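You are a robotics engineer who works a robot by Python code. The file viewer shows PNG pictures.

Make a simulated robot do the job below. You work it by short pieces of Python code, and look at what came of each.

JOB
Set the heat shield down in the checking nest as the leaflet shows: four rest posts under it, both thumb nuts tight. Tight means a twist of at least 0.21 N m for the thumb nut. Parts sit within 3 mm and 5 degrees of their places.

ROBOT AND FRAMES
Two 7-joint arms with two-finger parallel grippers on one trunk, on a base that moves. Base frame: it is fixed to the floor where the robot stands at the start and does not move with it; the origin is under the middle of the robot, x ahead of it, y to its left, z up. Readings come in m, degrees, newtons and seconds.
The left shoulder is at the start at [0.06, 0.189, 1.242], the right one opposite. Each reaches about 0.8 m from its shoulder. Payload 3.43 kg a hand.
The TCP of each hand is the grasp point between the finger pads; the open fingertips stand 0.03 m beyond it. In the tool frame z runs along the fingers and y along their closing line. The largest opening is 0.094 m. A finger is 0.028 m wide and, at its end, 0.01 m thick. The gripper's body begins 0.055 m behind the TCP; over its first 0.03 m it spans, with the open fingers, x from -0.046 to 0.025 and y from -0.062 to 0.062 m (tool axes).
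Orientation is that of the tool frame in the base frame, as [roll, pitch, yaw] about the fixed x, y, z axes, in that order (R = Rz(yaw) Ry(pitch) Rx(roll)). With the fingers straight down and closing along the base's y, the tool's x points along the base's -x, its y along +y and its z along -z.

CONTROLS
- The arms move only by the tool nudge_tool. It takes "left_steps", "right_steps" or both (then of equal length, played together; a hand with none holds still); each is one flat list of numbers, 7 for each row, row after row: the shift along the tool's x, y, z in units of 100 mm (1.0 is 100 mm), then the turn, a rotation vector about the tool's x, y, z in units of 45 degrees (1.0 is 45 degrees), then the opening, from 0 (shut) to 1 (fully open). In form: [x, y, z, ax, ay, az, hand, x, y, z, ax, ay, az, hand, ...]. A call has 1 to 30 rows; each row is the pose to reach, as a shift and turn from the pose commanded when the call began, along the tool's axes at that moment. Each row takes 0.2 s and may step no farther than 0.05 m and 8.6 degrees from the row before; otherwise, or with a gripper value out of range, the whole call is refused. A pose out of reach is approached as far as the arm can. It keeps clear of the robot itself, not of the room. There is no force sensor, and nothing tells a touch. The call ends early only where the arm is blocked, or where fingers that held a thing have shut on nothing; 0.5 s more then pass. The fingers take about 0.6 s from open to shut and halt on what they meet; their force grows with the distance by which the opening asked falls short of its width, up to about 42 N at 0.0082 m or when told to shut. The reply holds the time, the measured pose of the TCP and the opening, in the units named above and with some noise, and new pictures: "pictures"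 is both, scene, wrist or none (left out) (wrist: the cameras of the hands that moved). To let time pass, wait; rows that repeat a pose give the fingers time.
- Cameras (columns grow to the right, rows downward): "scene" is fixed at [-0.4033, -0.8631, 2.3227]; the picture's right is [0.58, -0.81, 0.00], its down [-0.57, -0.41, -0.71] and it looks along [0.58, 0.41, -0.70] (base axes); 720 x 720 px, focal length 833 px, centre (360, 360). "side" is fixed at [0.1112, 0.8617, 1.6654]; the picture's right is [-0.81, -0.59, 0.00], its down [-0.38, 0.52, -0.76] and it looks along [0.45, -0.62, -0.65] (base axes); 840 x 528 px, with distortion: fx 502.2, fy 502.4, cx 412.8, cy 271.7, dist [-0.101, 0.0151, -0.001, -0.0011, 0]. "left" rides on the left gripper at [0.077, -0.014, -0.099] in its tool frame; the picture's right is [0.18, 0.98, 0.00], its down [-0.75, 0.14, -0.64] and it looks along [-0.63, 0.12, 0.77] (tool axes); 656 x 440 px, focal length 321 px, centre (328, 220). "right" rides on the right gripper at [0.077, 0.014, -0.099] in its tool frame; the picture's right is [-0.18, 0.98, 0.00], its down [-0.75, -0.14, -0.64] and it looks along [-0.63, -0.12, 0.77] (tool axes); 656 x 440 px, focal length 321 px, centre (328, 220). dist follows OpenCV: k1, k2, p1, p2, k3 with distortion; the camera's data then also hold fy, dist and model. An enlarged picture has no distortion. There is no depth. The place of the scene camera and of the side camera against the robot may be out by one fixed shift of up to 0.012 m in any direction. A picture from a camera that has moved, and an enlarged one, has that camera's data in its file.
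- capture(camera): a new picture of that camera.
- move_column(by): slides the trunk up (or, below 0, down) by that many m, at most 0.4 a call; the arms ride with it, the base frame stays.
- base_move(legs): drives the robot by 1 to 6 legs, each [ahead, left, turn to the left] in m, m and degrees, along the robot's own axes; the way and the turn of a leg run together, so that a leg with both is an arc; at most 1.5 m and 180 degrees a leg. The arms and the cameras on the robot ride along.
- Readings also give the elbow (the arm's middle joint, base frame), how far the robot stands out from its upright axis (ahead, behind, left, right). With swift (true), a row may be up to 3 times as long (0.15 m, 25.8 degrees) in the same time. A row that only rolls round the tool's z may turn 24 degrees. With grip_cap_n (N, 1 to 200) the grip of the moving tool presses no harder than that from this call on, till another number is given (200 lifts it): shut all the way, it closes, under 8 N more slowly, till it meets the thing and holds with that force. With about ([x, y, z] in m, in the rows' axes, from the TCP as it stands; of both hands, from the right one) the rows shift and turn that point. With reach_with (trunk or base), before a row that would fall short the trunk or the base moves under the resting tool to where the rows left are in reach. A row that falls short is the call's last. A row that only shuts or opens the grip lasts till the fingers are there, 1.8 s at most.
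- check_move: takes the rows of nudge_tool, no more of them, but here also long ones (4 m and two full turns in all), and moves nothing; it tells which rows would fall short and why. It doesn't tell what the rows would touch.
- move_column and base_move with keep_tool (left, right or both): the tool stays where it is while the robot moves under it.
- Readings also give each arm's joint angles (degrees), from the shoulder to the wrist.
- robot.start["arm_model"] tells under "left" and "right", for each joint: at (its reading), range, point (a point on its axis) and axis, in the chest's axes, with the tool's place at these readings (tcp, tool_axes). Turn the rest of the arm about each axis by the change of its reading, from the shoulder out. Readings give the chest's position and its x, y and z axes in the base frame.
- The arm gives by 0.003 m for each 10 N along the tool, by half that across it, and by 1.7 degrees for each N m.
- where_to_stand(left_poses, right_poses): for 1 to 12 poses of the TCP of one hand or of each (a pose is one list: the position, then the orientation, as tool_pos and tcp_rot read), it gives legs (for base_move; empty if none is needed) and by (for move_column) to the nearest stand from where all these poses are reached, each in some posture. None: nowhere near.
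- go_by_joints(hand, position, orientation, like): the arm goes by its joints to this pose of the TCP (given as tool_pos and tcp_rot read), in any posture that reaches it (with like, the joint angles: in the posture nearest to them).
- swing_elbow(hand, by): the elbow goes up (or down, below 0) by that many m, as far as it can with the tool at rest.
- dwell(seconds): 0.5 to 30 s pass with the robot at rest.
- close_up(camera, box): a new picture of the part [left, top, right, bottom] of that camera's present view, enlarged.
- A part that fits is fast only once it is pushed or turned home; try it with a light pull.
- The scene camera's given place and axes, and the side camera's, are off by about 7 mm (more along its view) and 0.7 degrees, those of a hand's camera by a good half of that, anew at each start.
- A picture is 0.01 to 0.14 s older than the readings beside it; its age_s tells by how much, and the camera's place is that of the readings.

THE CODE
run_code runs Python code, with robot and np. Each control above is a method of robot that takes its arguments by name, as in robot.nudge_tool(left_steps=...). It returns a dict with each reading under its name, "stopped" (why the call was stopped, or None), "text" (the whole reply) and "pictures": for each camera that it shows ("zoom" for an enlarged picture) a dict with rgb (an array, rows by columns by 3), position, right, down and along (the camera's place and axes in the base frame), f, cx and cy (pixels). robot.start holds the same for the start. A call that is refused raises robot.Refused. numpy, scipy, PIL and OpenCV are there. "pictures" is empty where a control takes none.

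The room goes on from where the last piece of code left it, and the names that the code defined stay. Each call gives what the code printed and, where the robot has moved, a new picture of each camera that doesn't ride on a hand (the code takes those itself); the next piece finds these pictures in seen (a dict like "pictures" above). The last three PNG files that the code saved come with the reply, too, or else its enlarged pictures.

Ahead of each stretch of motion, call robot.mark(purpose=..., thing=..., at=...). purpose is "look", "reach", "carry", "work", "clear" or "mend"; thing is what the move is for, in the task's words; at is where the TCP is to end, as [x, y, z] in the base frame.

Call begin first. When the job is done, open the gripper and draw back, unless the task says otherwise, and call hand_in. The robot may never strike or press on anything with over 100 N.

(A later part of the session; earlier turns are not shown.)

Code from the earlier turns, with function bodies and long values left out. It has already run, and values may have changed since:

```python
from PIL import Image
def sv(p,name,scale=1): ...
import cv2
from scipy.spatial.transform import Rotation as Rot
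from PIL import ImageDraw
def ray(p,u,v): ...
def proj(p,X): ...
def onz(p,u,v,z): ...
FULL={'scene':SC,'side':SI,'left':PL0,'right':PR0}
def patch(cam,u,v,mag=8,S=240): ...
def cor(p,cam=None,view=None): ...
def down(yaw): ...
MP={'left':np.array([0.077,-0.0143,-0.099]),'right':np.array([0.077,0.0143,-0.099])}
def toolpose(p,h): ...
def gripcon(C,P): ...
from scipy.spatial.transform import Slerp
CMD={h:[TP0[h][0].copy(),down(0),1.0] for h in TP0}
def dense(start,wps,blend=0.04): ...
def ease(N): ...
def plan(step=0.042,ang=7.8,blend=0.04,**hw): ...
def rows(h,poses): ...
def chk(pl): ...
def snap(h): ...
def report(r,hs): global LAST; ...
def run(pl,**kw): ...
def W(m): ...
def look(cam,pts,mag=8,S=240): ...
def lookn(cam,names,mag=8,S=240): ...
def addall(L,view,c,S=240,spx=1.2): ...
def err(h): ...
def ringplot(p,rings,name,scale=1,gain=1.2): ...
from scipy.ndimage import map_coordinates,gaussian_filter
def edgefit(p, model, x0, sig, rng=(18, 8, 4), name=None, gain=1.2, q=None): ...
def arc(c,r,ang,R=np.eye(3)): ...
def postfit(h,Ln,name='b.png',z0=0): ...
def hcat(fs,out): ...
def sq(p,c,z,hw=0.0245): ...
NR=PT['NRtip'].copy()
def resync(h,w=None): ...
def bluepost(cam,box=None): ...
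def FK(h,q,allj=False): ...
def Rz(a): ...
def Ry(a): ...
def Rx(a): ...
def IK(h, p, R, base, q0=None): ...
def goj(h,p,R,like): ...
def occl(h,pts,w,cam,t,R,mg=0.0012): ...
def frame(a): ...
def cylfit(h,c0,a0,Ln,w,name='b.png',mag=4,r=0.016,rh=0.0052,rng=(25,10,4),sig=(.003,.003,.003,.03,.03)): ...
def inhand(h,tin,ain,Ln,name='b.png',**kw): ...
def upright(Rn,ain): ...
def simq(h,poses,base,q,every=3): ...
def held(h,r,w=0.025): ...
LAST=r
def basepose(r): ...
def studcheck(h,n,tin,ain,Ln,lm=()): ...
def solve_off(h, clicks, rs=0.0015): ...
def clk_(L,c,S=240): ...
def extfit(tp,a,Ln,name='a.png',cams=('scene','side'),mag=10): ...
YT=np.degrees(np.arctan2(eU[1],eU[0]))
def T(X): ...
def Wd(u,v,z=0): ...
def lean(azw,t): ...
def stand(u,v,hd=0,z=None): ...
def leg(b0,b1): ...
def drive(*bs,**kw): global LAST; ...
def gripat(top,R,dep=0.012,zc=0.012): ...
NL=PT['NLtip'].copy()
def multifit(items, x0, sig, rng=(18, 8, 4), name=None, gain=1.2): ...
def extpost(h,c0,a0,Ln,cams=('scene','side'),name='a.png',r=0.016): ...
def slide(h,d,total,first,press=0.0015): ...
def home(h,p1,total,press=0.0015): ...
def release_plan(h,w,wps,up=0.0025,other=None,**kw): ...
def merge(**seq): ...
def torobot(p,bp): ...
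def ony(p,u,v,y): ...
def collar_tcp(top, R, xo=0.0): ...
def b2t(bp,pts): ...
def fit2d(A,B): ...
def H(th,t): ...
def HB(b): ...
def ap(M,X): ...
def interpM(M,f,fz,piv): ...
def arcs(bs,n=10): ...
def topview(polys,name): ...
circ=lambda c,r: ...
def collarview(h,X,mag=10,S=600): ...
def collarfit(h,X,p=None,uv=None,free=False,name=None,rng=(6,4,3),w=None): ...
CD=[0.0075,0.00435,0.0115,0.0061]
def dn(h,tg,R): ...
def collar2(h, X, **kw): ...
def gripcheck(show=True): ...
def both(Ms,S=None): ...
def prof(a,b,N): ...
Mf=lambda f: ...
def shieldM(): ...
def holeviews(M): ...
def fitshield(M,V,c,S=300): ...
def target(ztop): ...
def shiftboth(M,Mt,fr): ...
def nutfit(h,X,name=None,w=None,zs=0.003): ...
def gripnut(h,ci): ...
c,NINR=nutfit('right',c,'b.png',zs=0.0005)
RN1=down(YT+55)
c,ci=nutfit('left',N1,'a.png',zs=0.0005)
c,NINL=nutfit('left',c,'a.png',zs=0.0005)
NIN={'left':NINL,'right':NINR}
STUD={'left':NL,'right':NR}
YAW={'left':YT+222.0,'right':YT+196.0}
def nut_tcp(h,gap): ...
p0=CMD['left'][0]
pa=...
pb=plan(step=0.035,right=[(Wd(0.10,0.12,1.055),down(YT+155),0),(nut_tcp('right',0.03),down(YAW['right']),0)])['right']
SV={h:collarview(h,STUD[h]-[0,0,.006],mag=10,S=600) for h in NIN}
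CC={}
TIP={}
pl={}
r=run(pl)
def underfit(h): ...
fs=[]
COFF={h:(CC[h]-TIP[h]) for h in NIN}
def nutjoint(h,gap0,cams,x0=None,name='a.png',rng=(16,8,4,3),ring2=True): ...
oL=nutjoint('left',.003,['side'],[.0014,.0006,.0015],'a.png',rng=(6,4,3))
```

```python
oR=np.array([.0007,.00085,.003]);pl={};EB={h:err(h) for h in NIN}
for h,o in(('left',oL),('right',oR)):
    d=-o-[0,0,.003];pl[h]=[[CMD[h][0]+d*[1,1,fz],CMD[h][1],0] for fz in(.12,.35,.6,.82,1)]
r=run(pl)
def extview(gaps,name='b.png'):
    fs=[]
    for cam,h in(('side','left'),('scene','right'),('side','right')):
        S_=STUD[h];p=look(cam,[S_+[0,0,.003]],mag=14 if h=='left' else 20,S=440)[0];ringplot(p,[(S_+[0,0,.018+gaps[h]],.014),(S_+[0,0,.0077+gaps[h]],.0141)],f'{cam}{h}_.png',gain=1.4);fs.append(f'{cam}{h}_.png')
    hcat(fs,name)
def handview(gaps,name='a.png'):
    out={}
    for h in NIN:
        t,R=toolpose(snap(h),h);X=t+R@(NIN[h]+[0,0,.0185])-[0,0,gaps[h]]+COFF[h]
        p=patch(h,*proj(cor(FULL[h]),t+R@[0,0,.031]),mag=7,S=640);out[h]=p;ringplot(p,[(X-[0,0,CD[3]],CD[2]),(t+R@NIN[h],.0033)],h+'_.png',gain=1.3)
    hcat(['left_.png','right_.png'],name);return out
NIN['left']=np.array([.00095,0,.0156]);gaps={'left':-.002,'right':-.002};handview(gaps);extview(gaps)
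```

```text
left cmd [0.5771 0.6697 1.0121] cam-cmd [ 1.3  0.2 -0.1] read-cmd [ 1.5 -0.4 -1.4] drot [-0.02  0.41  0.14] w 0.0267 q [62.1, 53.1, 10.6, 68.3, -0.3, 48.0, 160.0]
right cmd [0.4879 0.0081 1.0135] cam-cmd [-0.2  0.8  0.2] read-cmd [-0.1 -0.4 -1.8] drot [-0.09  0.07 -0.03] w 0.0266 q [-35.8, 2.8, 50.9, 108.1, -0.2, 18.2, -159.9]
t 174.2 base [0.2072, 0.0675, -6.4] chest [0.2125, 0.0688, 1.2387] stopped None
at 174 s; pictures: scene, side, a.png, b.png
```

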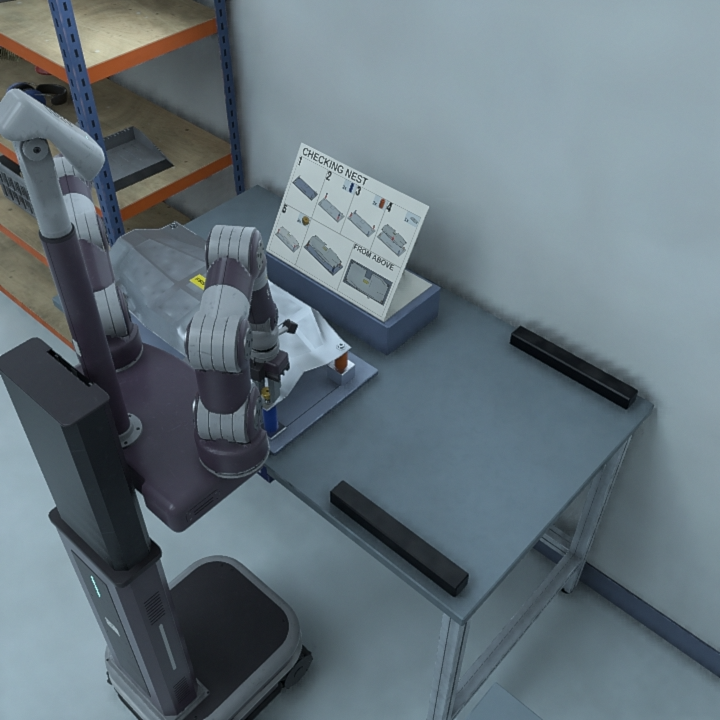

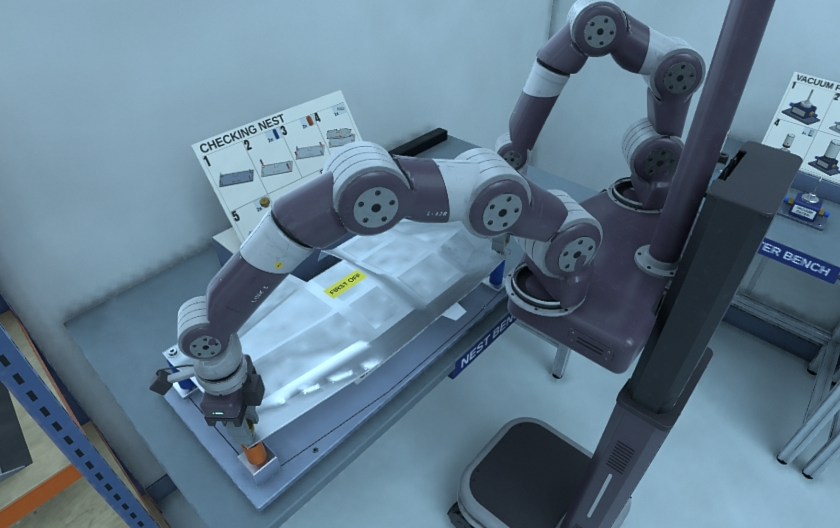

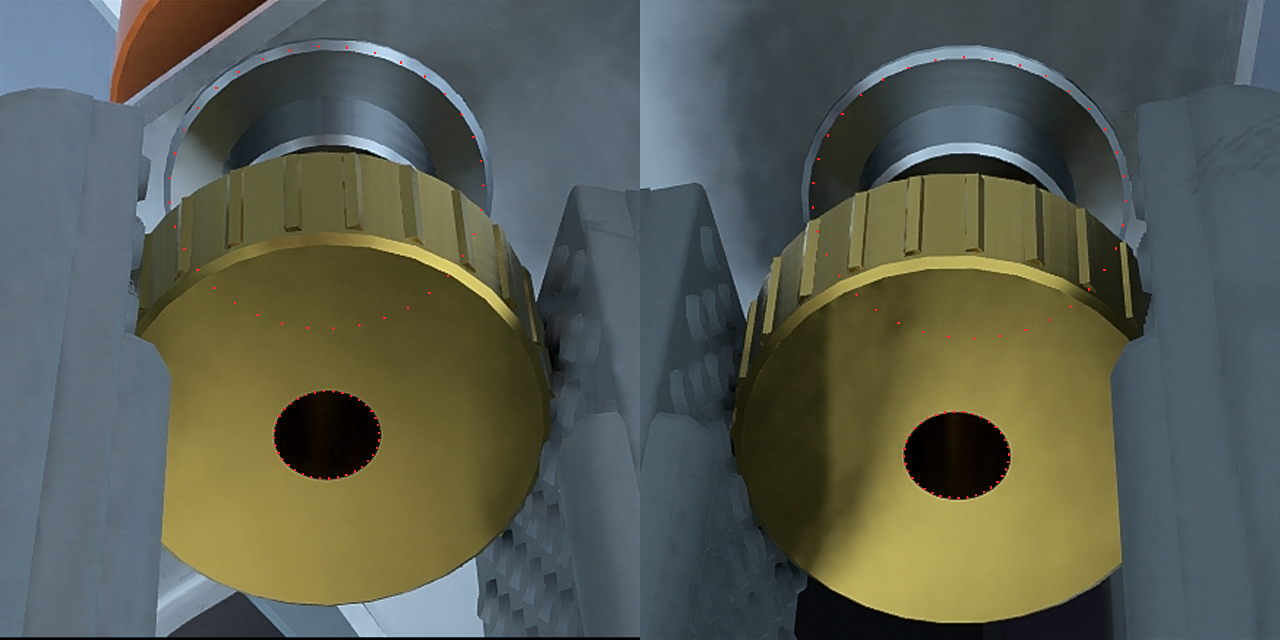

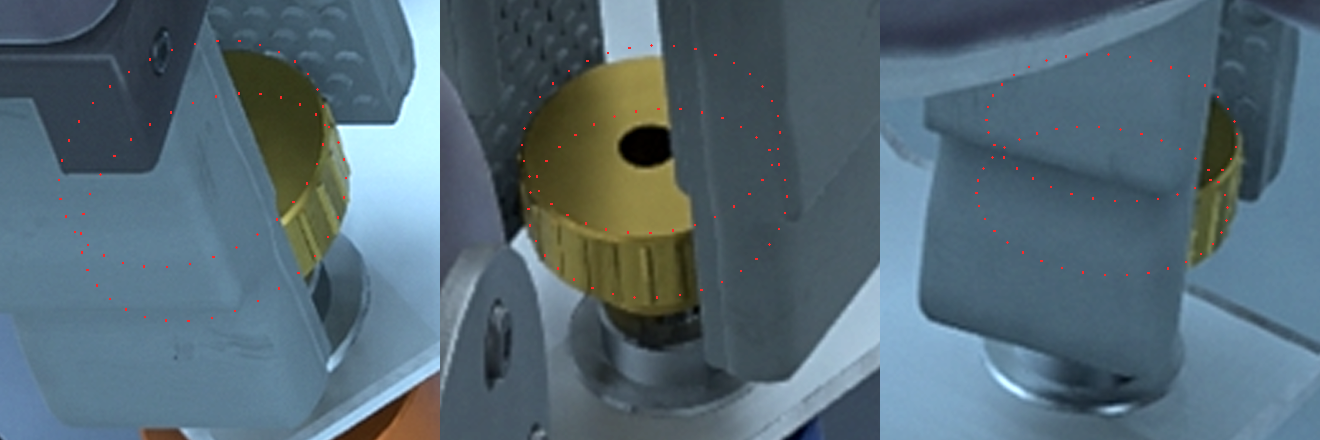

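```python
def nutgap(h,name=None,fitnut=True):
    # height of the nut over the collar from the hand camera, taking the nut as on the stud's axis
    t,R=toolpose(snap(h),h);cN=t+R@NIN[h]
    if fitnut: cN,ci=nutfit(h,cN,zs=0.0003)
    p=patch(h,*proj(cor(FULL[h]),t+R@[0,0,.031]),mag=7,S=640);q=cor(p);cl=q['position']-cN;b0=np.degrees(np.arctan2(cl[1],cl[0]))
    im=gaussian_filter(np.log(p['rgb'].astype(float).mean(2)+15),1.3);G=np.hypot(*np.gradient(im));lat=np.array([-np.sin(np.radians(b0)),np.cos(np.radians(b0)),0])
    rgb=p['rgb'].astype(float);gold=cv2.dilate((gaussian_filter(rgb[...,0]-rgb[...,2],1.5)>8).astype(np.uint8),np.ones((9,9)))>0;G=np.sqrt(G)*(~gold)
    def pts(z,l):
        X=cN-[0,0,z]+COFF[h]*[1,1,0]+lat*l;an=b0+np.arange(-70,71,3)
        return np.vstack([arc(X-[0,0,CD[3]],CD[2],an)[0],arc(X-[0,0,CD[3]+.0005],CD[2]+.0005,an)[0]])
    best=max((map_coordinates(G,(proj(q,pts(z,l))-.5).T[::-1],order=1).mean(),z,l) for z in np.arange(.016,.029,.0001) for l in np.arange(-.001,.00101,.0001))
    im=Image.fromarray(np.clip(p['rgb']*1.3,0,255).astype(np.uint8));d=ImageDraw.Draw(im)
    for u,v in proj(q,pts(*best[1:]))[::2]: d.ellipse([u-1.2,v-1.2,u+.2,v+.2],fill=(255,40,40))
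    im.save(h+'_.png');print(h,'nut top over collar mm',round(best[1]*1000,2),'side',round(best[2]*1000,2));return best[1],R.T@(cN-t),p
def gapboth():
    o={h:nutgap(h) for h in NIN};hcat(['left_.png','right_.png'],'a.png');return o
o=gapboth()
robot.mark(purpose='work',thing='thumb nut',at=[float(NL[0]),float(NL[1]),1.007])
r=run({h:[[CMD[h][0]-[0,0,z],CMD[h][1],0] for z in(.0013,.0026)] for h in NIN})
o=gapboth();extview({h:o[h][0]-.0268 for h in NIN})
```

```text
left nut [0.5792 0.6705 0.9966] in tool [ 1.05  0.   15.43] res 0.19
left nut top over collar mm 24.6 side 0.0
right nut [0.487  0.0089 0.9979] in tool [-0.73 -0.07 15.82] res 0.2
right nut top over collar mm 25.3 side 0.3
left cmd [0.5771 0.6697 1.0095] cam-cmd [1.7 0.7 1.5] read-cmd [0.4 0.3 0.9] drot [-0.03  0.2   0.11] w 0.0267 q [62.2, 53.3, 10.6, 68.1, -0.2, 47.9, 159.9]
right cmd [0.4879 0.0081 1.0109] cam-cmd [0.7 0.2 1. ] read-cmd [ 1.1  0.3 -0.5] drot [-0.14 -0.06 -0.06] w 0.0266 q [-35.8, 3.1, 51.0, 107.9, -0.3, 17.9, -159.8]
t 174.8 base [0.2072, 0.0675, -6.4] chest [0.2124, 0.0685, 1.2389] stopped None
left nut [0.5796 0.671  0.9954] in tool [ 1.07 -0.01 15.6 ] res 0.27
left nut top over collar mm 22.9 side 0.0
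right nut [0.4881 0.0083 0.9961] in tool [-0.5  -0.05 15.84] res 0.23
right nut top over collar mm 22.9 side 0.0
at 175 s; pictures: scene, side, a.png, b.png
```

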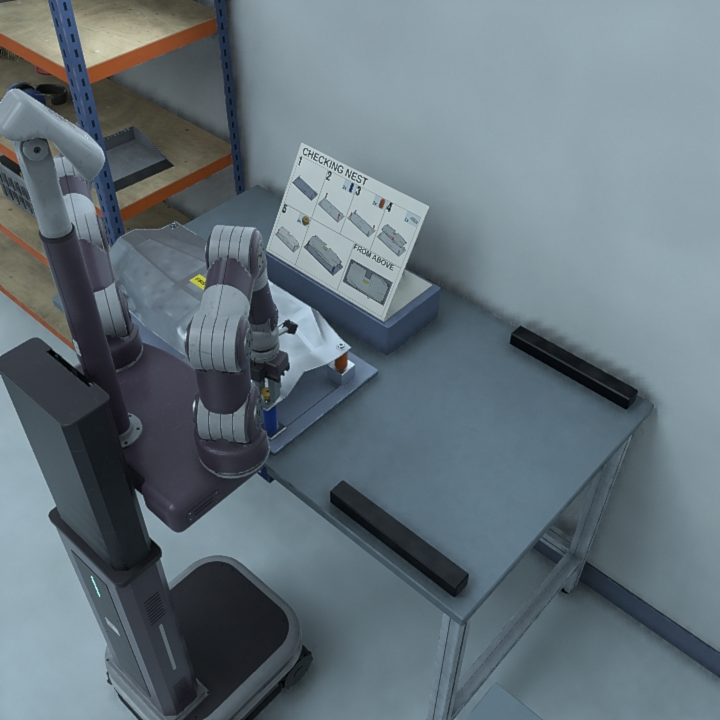

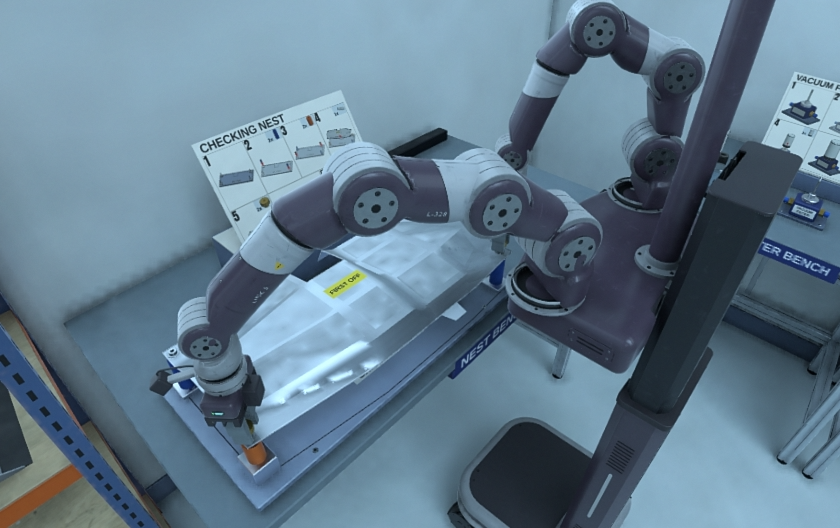

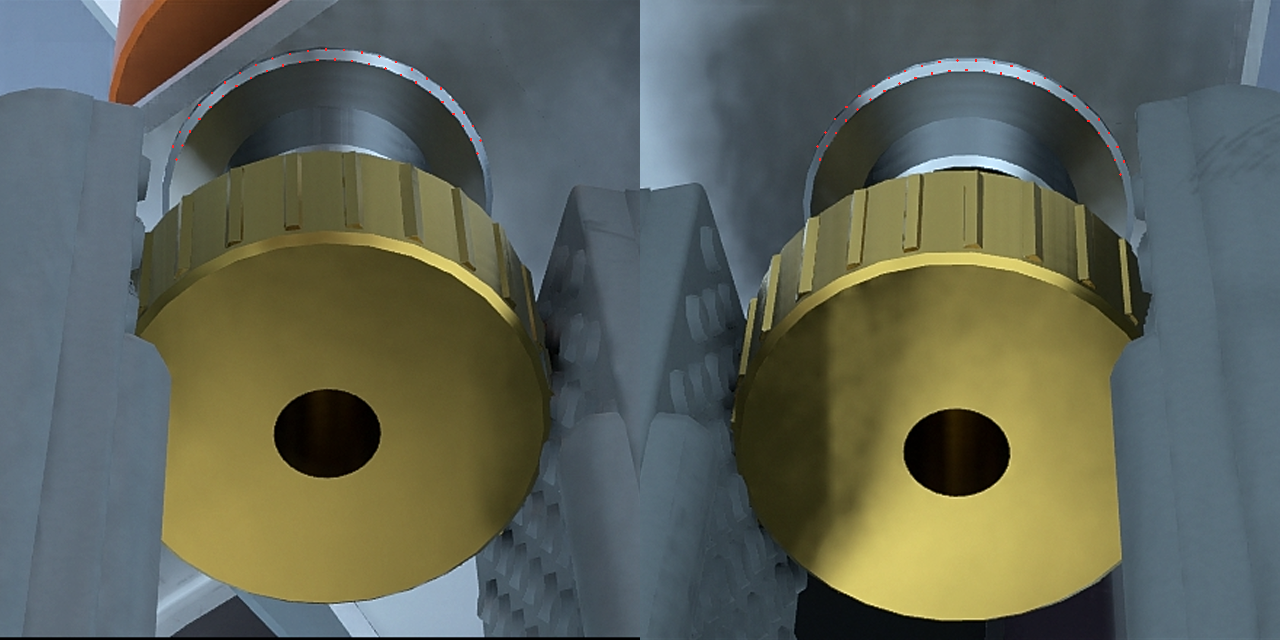

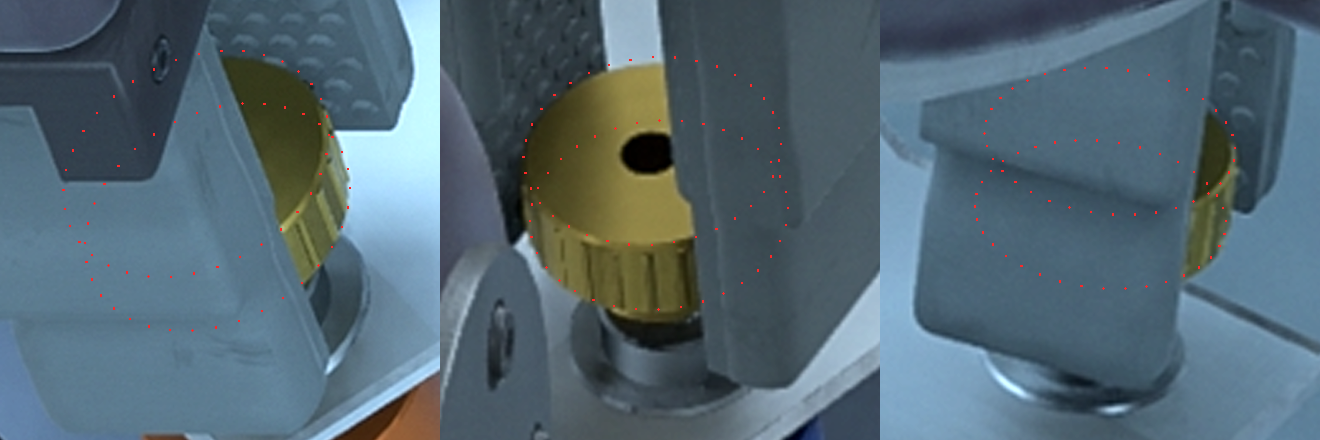

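```python
for h in NIN: NIN[h]=o[h][1]
AX={h:CMD[h][0]+CMD[h][1]@(NIN[h]*[1,1,0]) for h in NIN}
def twist(h,deg,dz,w,step=22,ecc=None,n=None):
    p0,R0,_=CMD[h];e=NIN[h]*[1,1,0] if ecc is None else ecc;a0=p0+R0@e;n=n or int(np.ceil(abs(deg)/step))
    return [[a0-[0,0,dz*f]-Rz(-deg*f)@R0@e,Rz(-deg*f)@R0,w] for f in np.arange(1,n+1)/n]
try:
    r=run({h:twist(h,160,0.0008,0,20) for h in NIN});MODE='free'
except robot.Refused as ex:
    print(ex);MODE='refused'
if MODE=='free': o=gapboth();extview({h:o[h][0]-.0268 for h in NIN})
```

```text
left cmd [0.5786 0.6712 1.0087] cam-cmd [2.5 0.8 0.9] read-cmd [0.  0.5 2.6] drot [ 0.15 -0.18  0.23] w 0.0267 q [62.2, 52.8, 11.5, 66.8, 0.1, 48.6, -0.3]
right cmd [0.487  0.0079 1.0101] cam-cmd [1.3 0.4 2. ] read-cmd [ 1.8  0.4 -0.2] drot [0.09 0.02 0.16] w 0.0266 q [-35.6, 3.0, 50.0, 108.7, 0.5, 18.3, -1.0]
t 176.9 base [0.2072, 0.0675, -6.4] chest [0.2115, 0.0672, 1.2335] stopped None
left nut [0.5805 0.6711 0.9941] in tool [ 1.06 -0.01 15.6 ] res 0.18
left nut top over collar mm 23.0 side -0.1
right nut [0.4886 0.0086 0.9964] in tool [-0.44 -0.04 15.74] res 0.31
right nut top over collar mm 23.4 side 0.0
at 177 s; pictures: scene, side, a.png, b.png
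```

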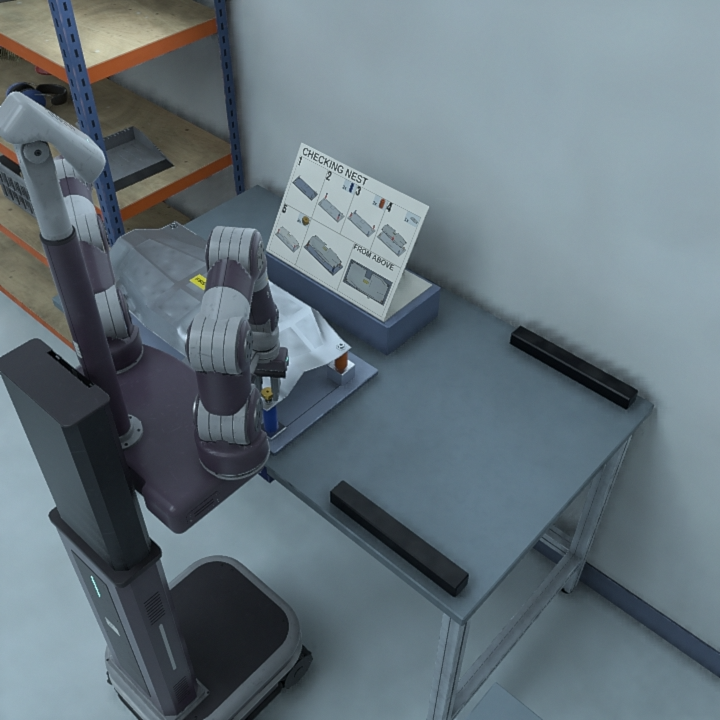

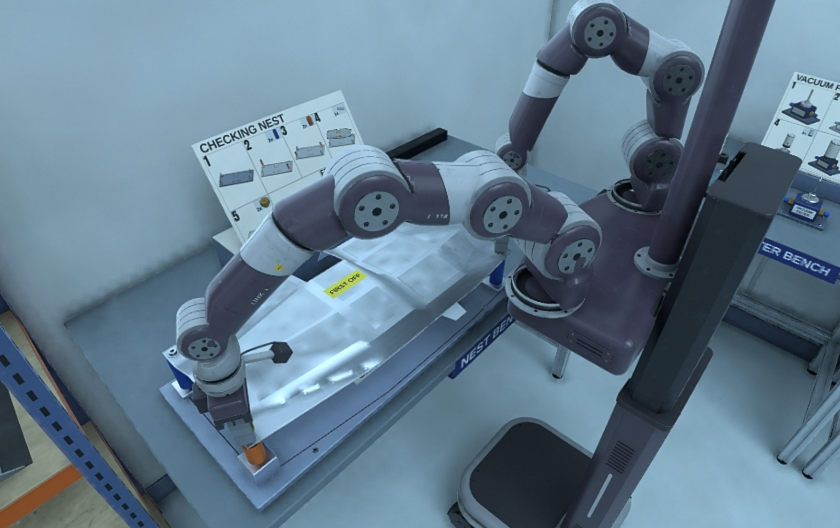

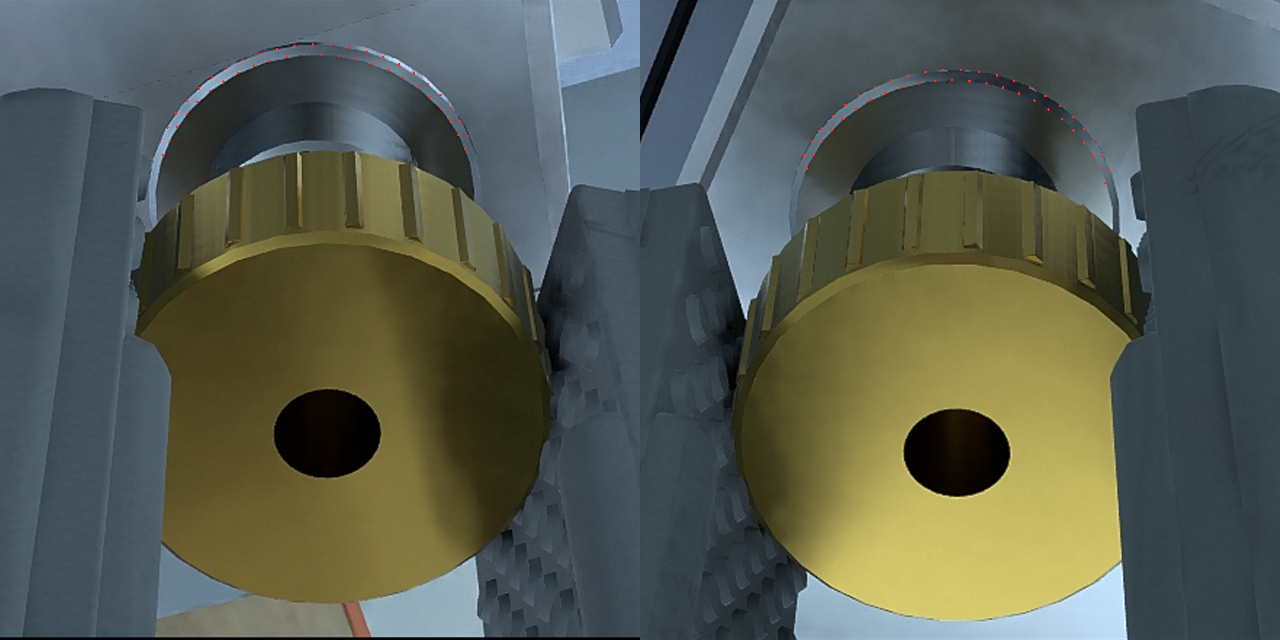

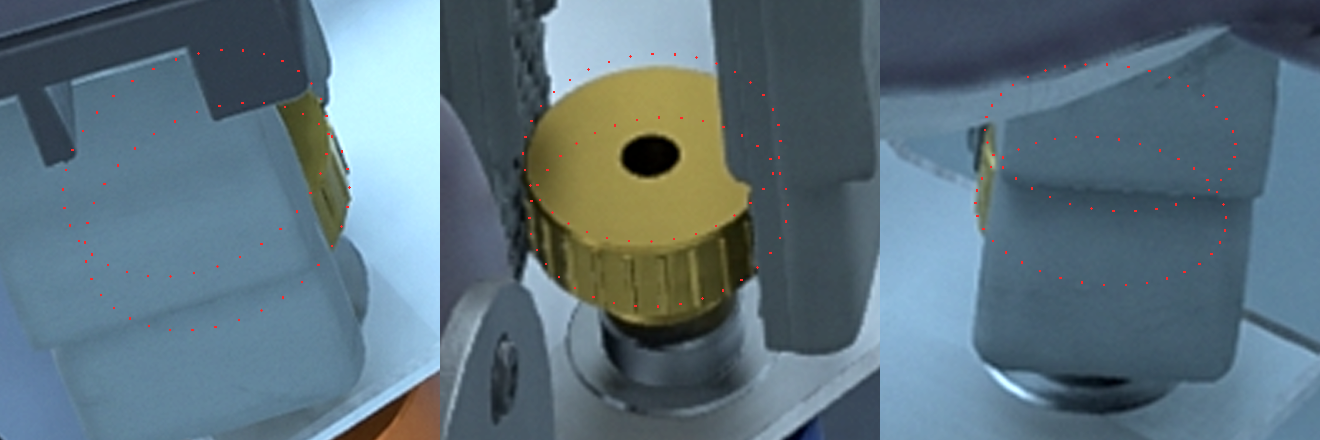

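```python
def scenez():
    S_=STUD['right'];p=look('scene',[S_+[0,0,.003]],mag=20,S=440)[0];from scipy.ndimage import label
    im=gaussian_filter(p['rgb'][...,0].astype(float),1.5);lab,n=label(im<35);i=lab[165,210]
    v,u=np.nonzero(lab==i)
    if i and 1200<len(u)<3000:
        o_,d=ray(cor(p),u.mean()+.5,v.mean()+.5);s=((S_-o_)[:2]@d[:2])/(d[:2]@d[:2]);print('scene: right nut top z',round((o_+s*d)[2],5),len(u))
scenez()
r=run({h:twist(h,162,0.0005,0,21) for h in NIN})
o=gapboth();scenez();extview({h:o[h][0]-.0268 for h in NIN},'c.png')
def unwind(hs,deg=322):
    pl={}
    for h in hs:
        p0,R0,_=CMD[h];a0=p0+R0@(NIN[h]*[1,1,0]);n=int(np.ceil(deg/23.5))
        pl[h]=[[p0,R0,W(.038)]]+[[p0+(a0-p0)*f,Rz(deg*f)@R0,W(.038)] for f in np.arange(1,n+1)/n]
    return run(pl)
r=unwind(NIN)
o=gapboth();scenez();extview({h:o[h][0]-.0268 for h in NIN})
```

```text
scene: right nut top z 0.99542 1673
left cmd [0.5777 0.6693 1.0082] cam-cmd [0.6 1.1 2. ] read-cmd [2.1 0.7 1.8] drot [-0.2   0.11  0.02] w 0.0267 q [62.1, 53.9, 9.6, 68.4, 0.0, 48.2, -162.3]
right cmd [0.4878 0.0084 1.0096] cam-cmd [0.9 0.1 1.2] read-cmd [ 1.2 -1.5  0.5] drot [-0.07 -0.14  0.24] w 0.0266 q [-35.9, 1.7, 52.9, 106.6, -0.2, 18.7, 161.8]
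t 179.1 base [0.2072, 0.0675, -6.4] chest [0.2105, 0.0676, 1.2368] stopped None
left nut [0.5786 0.6714 0.9946] in tool [ 1.09 -0.02 15.57] res 0.22
left nut top over collar mm 22.1 side 0.1
right nut [0.4883 0.0082 0.995 ] in tool [-0.5  -0.05 15.81] res 0.24
right nut top over collar mm 22.1 side 0.1
scene: right nut top z 0.99498 1697
left cmd [0.578  0.6703 1.0082] cam-cmd [-0.   1.6 -1.4] read-cmd [-0.1  0.5 -1.9] drot [-0.2   0.09  0.27] w 0.0375 q [62.3, 54.0, 10.4, 67.8, 0.1, 47.7, 159.8]
right cmd [0.4874 0.0081 1.0096] cam-cmd [ 0.5  0.3 -1.9] read-cmd [ 1.1 -1.5 -3.5] drot [-0.04 -0.07  0.41] w 0.0378 q [-35.7, 2.9, 52.2, 107.3, -0.2, 17.4, -160.5]
t 183.0 base [0.2072, 0.0675, -6.4] chest [0.2113, 0.069, 1.238] stopped None
left nut [0.5768 0.6697 0.9912] in tool [-2.17  1.1  15.71] res 0.56
left nut top over collar mm 24.6 side -0.1
right nut [0.4882 0.0093 0.9946] in tool [ 0.46 -0.92 13.13] res 0.22
right nut top over collar mm 22.0 side 0.0
scene: right nut top z 0.99501 1684
at 183 s; pictures: scene, side, c.png, a.png, b.png
```

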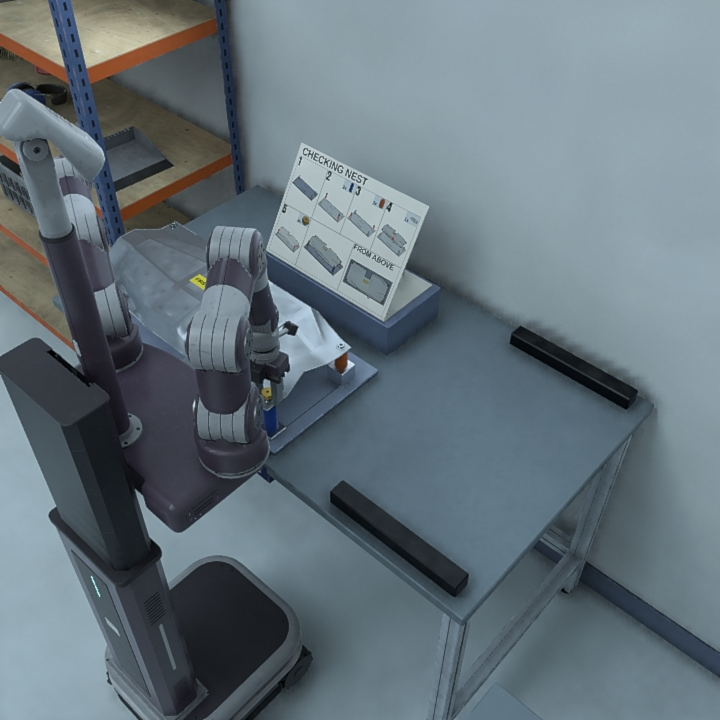

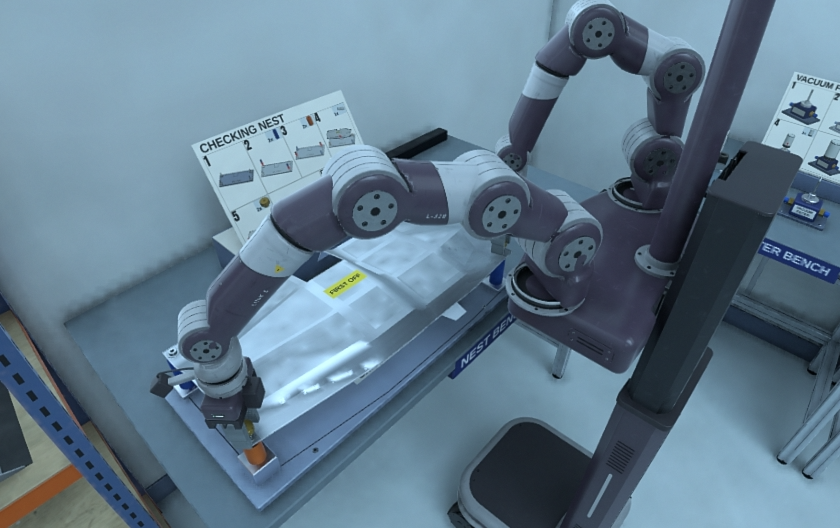

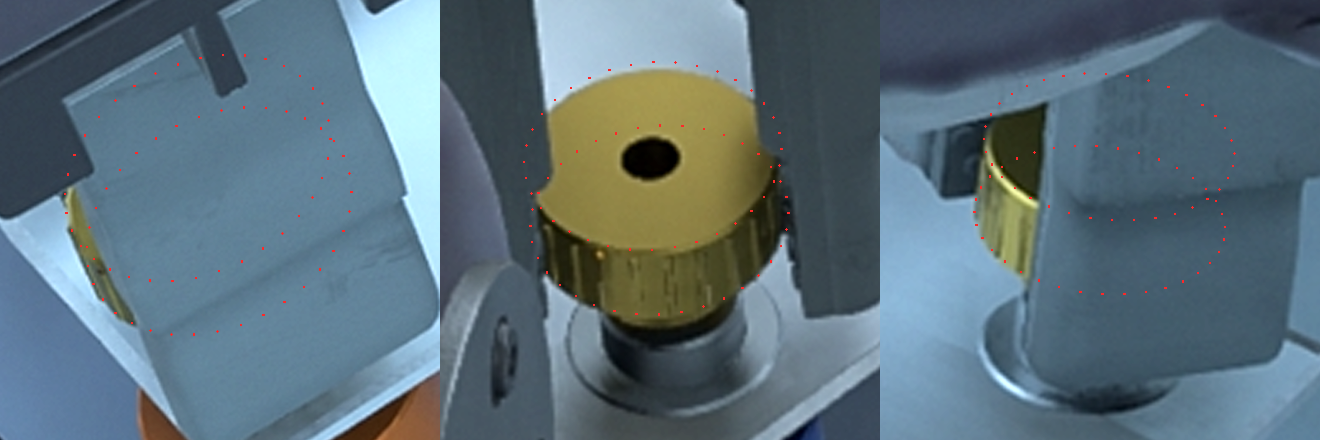

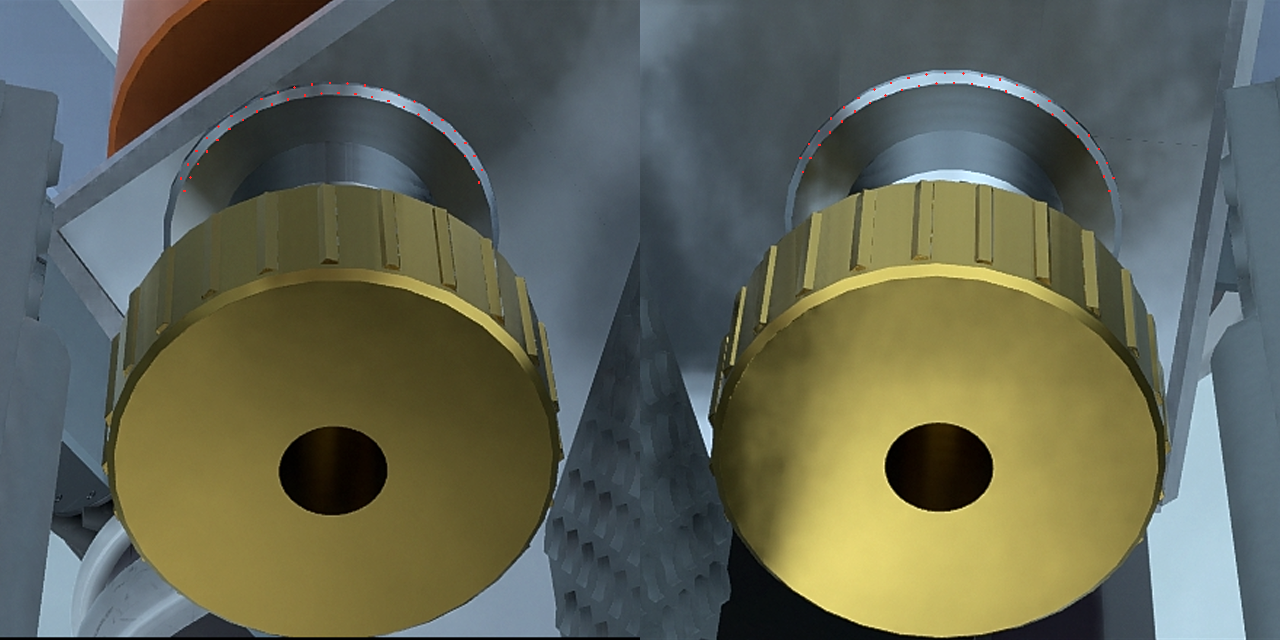

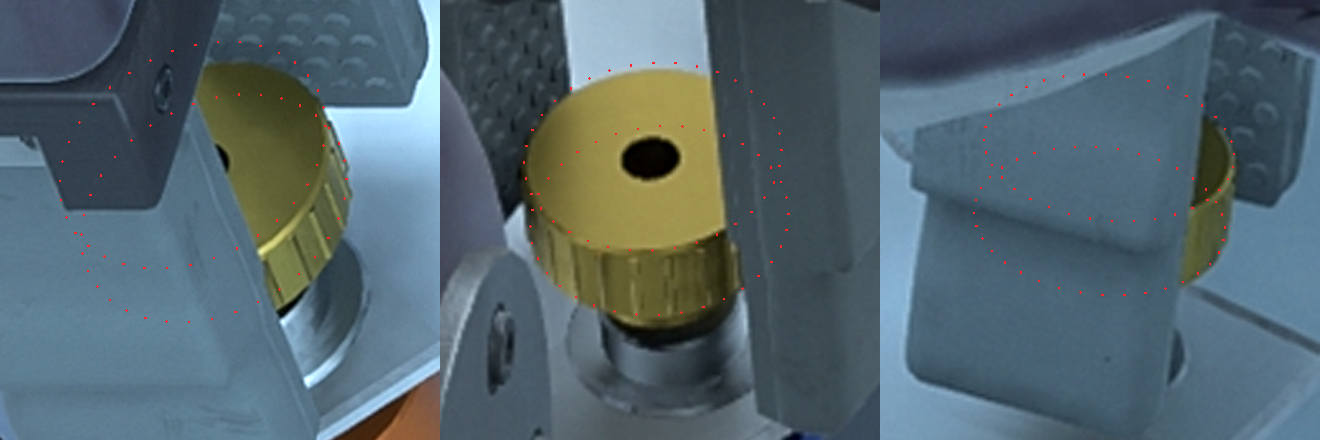

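```python
NIN['left']=np.array([0,0,.013]);NIN['right']=o['right'][1]
def measure():
    global o
    o=gapboth()
    for h in NIN: NIN[h]=o[h][1]
    scenez()
def knurl(h):
    # phase of the 24 ribs in the tool frame, degrees
    t,R=toolpose(FULL[h],h);p=o[h][2];q=cor(p);a0=np.degrees(np.arctan2(MP[h][1],MP[h][0]));an=np.arange(-37.5,37.5,.1)
    v=np.mean([map_coordinates(p['rgb'][...,0].astype(float),(proj(q,arc(t+R@(NIN[h]+[0,0,z]),.01415,a0+an,R)[0])-.5).T[::-1],order=1) for z in np.arange(.003,.009,.0005)],0)
    gr=np.abs(np.gradient(gaussian_filter(v,2)));return np.degrees(np.angle((np.sqrt(gr)*np.exp(1j*np.radians(an)*24)).sum()))/24
WG=W(.0218)
def stroke(hs,deg=322,step=21.5,w=None,center=True):
    w=WG if w is None else w;pl={};k0={h:knurl(h) for h in hs}
    for h in hs:
        keep=CMD[h];p0,R0,w0=keep;d=R0@(NIN[h]*[1,1,0])*(0.8 if center else 0);assert np.linalg.norm(d)<0.003
        CMD[h]=[p0+d,R0,w];s=twist(h,deg,deg/360*0.001,w,step,ecc=np.zeros(3));CMD[h]=keep
        pl[h]=([[p0+d,R0,W(.034)],[p0+d,R0,w]] if center else [])+s
    r=run(pl);measure();print('rib phase change',{h:round((knurl(h)-k0[h]+7.5)%15-7.5,1) for h in hs});return r
def unwind(hs,deg=322,up=0.0004):
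    pl={}
    for h in hs:
        p0,R0,_=CMD[h];n=int(np.ceil(deg/23.5))
        pl[h]=[[p0,R0,W(.038)]]+[[p0+[0,0,up*f],Rz(deg*f)@R0,W(.038)] for f in np.arange(1,n+1)/n]
    r=run(pl);measure();return r
measure()
stroke(NIN);unwind(NIN);stroke(NIN)
extview({h:o[h][0]-.0268 for h in NIN})
```

```text
left nut [0.5786 0.6718 0.9944] in tool [ 0.49  0.42 12.45] res 0.25
left nut top over collar mm 22.0 side 0.0
right nut [0.4882 0.0093 0.9946] in tool [ 0.46 -0.91 13.13] res 0.26
right nut top over collar mm 22.0 side 0.0
scene: right nut top z 0.99501 1681
left cmd [0.5785 0.6703 1.0073] cam-cmd [ 0.5  1.7 -0.3] read-cmd [ 0.6  1.1 -0.6] drot [-0.3  -0.02 -0.1 ] w 0.0269 q [62.2, 53.7, 10.4, 67.4, 0.2, 48.6, -162.6]
right cmd [0.4877 0.0089 1.0087] cam-cmd [ 2.2 -0.8 -0.4] read-cmd [ 1.  -0.2 -2. ] drot [-0.01 -0.09  0.01] w 0.027 q [-35.8, 4.2, 49.1, 109.2, 0.2, 17.3, 161.7]
t 187.3 base [0.2072, 0.0675, -6.4] chest [0.2107, 0.0684, 1.2343] stopped None
left nut [0.5789 0.672  0.9939] in tool [ 0.01 -0.06 13.13] res 0.28
left nut top over collar mm 21.1 side 0.1
right nut [0.4896 0.0077 0.9951] in tool [-0.45  0.02 13.18] res 0.25
right nut top over collar mm 20.9 side 0.1
scene: right nut top z 0.99412 1690
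rib phase change {'left': np.float64(-1.1), 'right': np.float64(0.4)}
left cmd [0.5785 0.6703 1.0077] cam-cmd [ 0.7  2.3 -1.6] read-cmd [ 0.3  1.  -1.4] drot [-0.3  -0.03  0.14] w 0.0381 q [62.2, 54.5, 9.5, 68.1, 0.2, 48.0, 159.6]
right cmd [0.4877 0.0089 1.0091] cam-cmd [ 1.7  0.9 -0.3] read-cmd [ 0.3 -0.4 -1.6] drot [-0.19 -0.25  0.43] w 0.0378 q [-36.1, 3.7, 50.7, 108.3, -0.8, 17.1, -159.3]
t 191.0 base [0.2072, 0.0675, -6.4] chest [0.2111, 0.0686, 1.2373] stopped None
left nut [0.5792 0.6725 0.9932] in tool [-0.01 -0.03 13.01] res 0.24
left nut top over collar mm 21.3 side 0.0
right nut [0.4898 0.009  0.9945] in tool [ 0.18  0.73 14.22] res 0.3
right nut top over collar mm 20.9 side 0.0
scene: right nut top z 0.99413 1667
left cmd [0.5785 0.6703 1.0068] cam-cmd [ 0.9  1.4 -1.2] read-cmd [ 0.8  1.3 -0.8] drot [-0.2  -0.14 -0.17] w 0.0274 q [62.2, 54.3, 9.3, 68.8, 0.2, 47.4, -162.7]
right cmd [0.4879 0.0083 1.0082] cam-cmd [ 0.7  1.9 -1.2] read-cmd [ 1.5 -0.3 -2.3] drot [ 0.12 -0.   -0.34] w 0.0268 q [-35.5, 2.7, 52.6, 106.9, 0.7, 17.6, 161.2]
t 195.5 base [0.2072, 0.0675, -6.4] chest [0.2111, 0.0694, 1.2371] stopped None
left nut [0.5793 0.6714 0.9924] in tool [-0.23 -0.02 13.2 ] res 0.24
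left nut top over collar mm 20.1 side 0.1
right nut [0.4882 0.0098 0.9931] in tool [-0.57 -0.08 13.86] res 0.21
right nut top over collar mm 20.2 side 0.1
scene: right nut top z 0.99319 1697
rib phase change {'left': np.float64(-0.2), 'right': np.float64(0.7)}
at 196 s; pictures: scene, side, a.png, b.png
```

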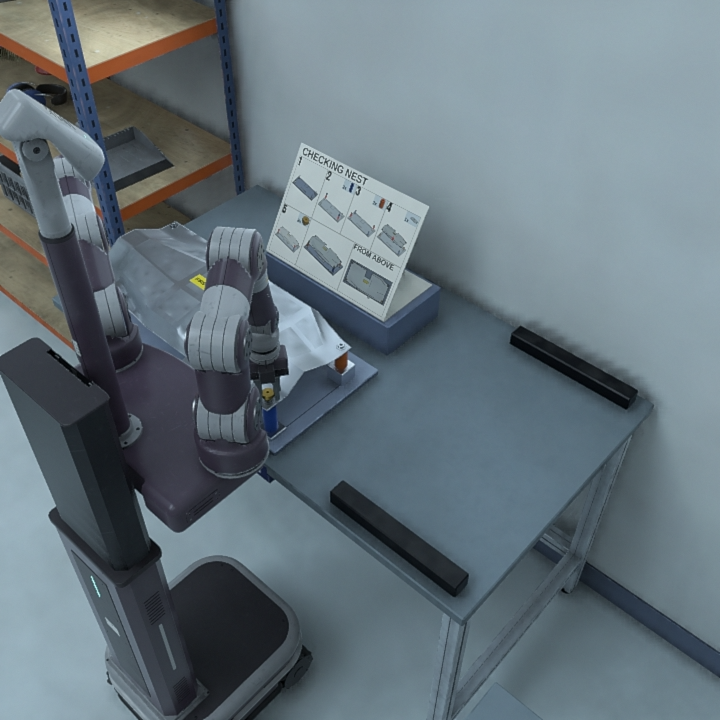

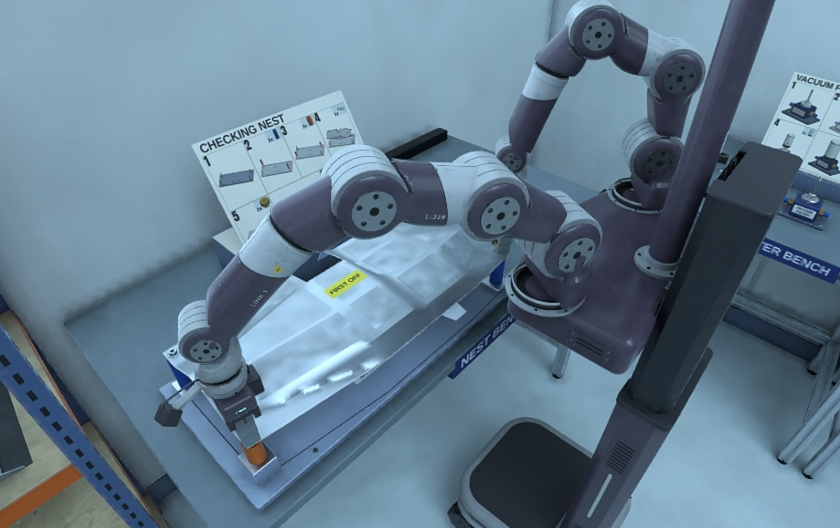

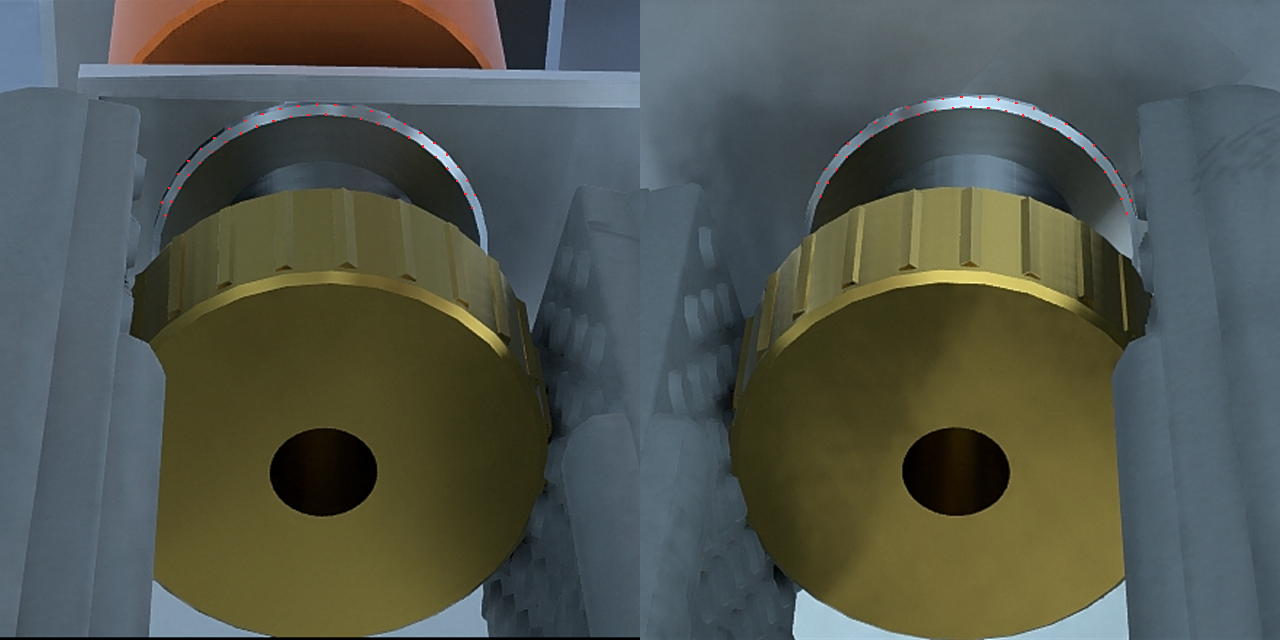

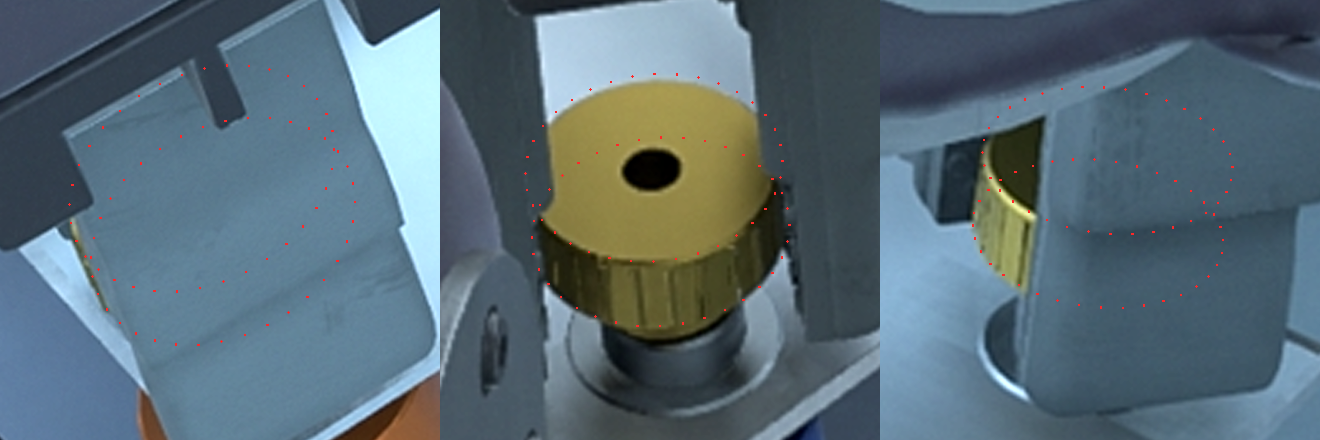

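```python
def stroke(hs,deg=322,step=21.5,w=None,center=True):
    global SLIP
    w=WG if w is None else w;pl={};k0={h:knurl(h) for h in hs}
    for h in hs:
        keep=CMD[h];p0,R0,w0=keep;d=R0@(NIN[h]*[1,1,0])*(0.5 if center else 0);assert np.linalg.norm(d)<0.003
        CMD[h]=[p0+d,R0,w];s=twist(h,deg,deg/360*0.001,w,step,ecc=np.zeros(3));CMD[h]=keep
        pl[h]=([[p0+d,R0,W(.034)],[p0+d,R0,w]] if center else [])+s
    r=run(pl);measure();SLIP={h:float(round((knurl(h)-k0[h]+7.5)%15-7.5,1)) for h in hs};print('rib phase change',SLIP);return r
unwind(NIN,up=0.0008);stroke(NIN)
if max(abs(v) for v in SLIP.values())<1.6 and max(o[h][0] for h in NIN)<0.0196:
    unwind(NIN,up=0.0008);stroke(NIN,107)
extview({h:o[h][0]-.0268 for h in NIN})
```

```text
left cmd [0.5785 0.6703 1.0076] cam-cmd [ 0.9  1.7 -1. ] read-cmd [ 0.7  0.2 -1.4] drot [-0.18  0.04  0.28] w 0.0382 q [62.2, 52.9, 12.0, 66.7, 0.2, 48.4, 159.7]
right cmd [0.4879 0.0083 1.009 ] cam-cmd [-0.3  0.7 -0.2] read-cmd [ 2.  -0.4 -2.3] drot [-0.28  0.08  0.18] w 0.0381 q [-35.9, 4.7, 48.6, 109.5, -0.5, 17.2, -159.7]
t 199.6 base [0.2072, 0.0675, -6.4] chest [0.2093, 0.0671, 1.2353] stopped None
left nut [0.5794 0.6721 0.9927] in tool [ 0.17 -0.03 13.9 ] res 0.3
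left nut top over collar mm 20.2 side 0.0
right nut [0.4881 0.009  0.9949] in tool [ 0.43  0.09 13.92] res 0.26
right nut top over collar mm 20.0 side 0.0
scene: right nut top z 0.99322 1663
left cmd [0.5785 0.6703 1.0068] cam-cmd [ 0.7  1.5 -1.3] read-cmd [ 0.5  1.2 -1.2] drot [-0.27 -0.04 -0.29] w 0.0267 q [62.2, 53.0, 11.5, 66.9, 0.2, 48.5, -162.8]
right cmd [0.4881 0.0083 1.0081] cam-cmd [ 1.1  0.6 -1. ] read-cmd [ 1.6  0.1 -1.9] drot [ 0.03  0.17 -0.1 ] w 0.0269 q [-35.5, 3.4, 50.5, 108.2, 0.6, 17.9, 161.1]
t 203.9 base [0.2072, 0.0675, -6.4] chest [0.2106, 0.0687, 1.2336] stopped None
left nut [0.5791 0.6715 0.9915] in tool [-0.21 -0.03 13.98] res 0.24
left nut top over collar mm 19.3 side 0.1
right nut [0.4892 0.0088 0.9932] in tool [-0.14  0.02 14.  ] res 0.3
right nut top over collar mm 18.9 side 0.2
scene: right nut top z 0.9923 1691
rib phase change {'left': -0.5, 'right': 0.0}
left cmd [0.5785 0.6703 1.0076] cam-cmd [ 0.6  0.4 -2. ] read-cmd [ 0.6 -0.4 -1.6] drot [-0.19 -0.04  0.44] w 0.0379 q [62.1, 52.9, 11.9, 66.9, 0.2, 48.4, 160.0]
right cmd [0.4881 0.0083 1.0089] cam-cmd [ 2.   0.4 -0.7] read-cmd [ 1.8  0.9 -1.7] drot [-0.36  0.04  0.15] w 0.0375 q [-36.0, 3.9, 49.8, 108.4, -1.0, 18.0, -159.1]
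t 207.6 base [0.2072, 0.0675, -6.4] chest [0.2111, 0.0682, 1.2348] stopped None
left nut [0.5787 0.6717 0.9909] in tool [ 0.3  -1.07 14.66] res 0.27
left nut top over collar mm 19.3 side 0.0
right nut [0.4896 0.0086 0.9926] in tool [-0.47  0.03 15.63] res 0.26
right nut top over collar mm 19.1 side 0.0
scene: right nut top z 0.99232 1667
left cmd [0.5783 0.6709 1.0073] cam-cmd [ 1.8  0.6 -0.9] read-cmd [ 1.1  1.7 -1.5] drot [ 0.01  0.21 -0.28] w 0.0266 q [62.1, 52.7, 12.6, 66.0, -0.2, 48.6, 52.5]
right cmd [0.4879 0.0083 1.0086] cam-cmd [ 1.5 -1.1 -1.4] read-cmd [ 1.1  0.1 -2. ] drot [-0.26 -0.05 -0.06] w 0.0267 q [-35.9, 4.3, 49.4, 108.8, -0.5, 17.6, -52.6]
t 210.1 base [0.2072, 0.0675, -6.4] chest [0.2111, 0.068, 1.2348] stopped None
left nut [0.58   0.6717 0.9915] in tool [-0.26  0.01 14.81] res 0.26
left nut top over collar mm 19.3 side -0.1
right nut [0.4895 0.0076 0.9916] in tool [-0.51 -0.07 15.57] res 0.22
right nut top over collar mm 19.8 side -0.1
scene: right nut top z 0.99198 1560
rib phase change {'left': -0.3, 'right': 1.1}
at 210 s; pictures: scene, side, a.png, b.png
```

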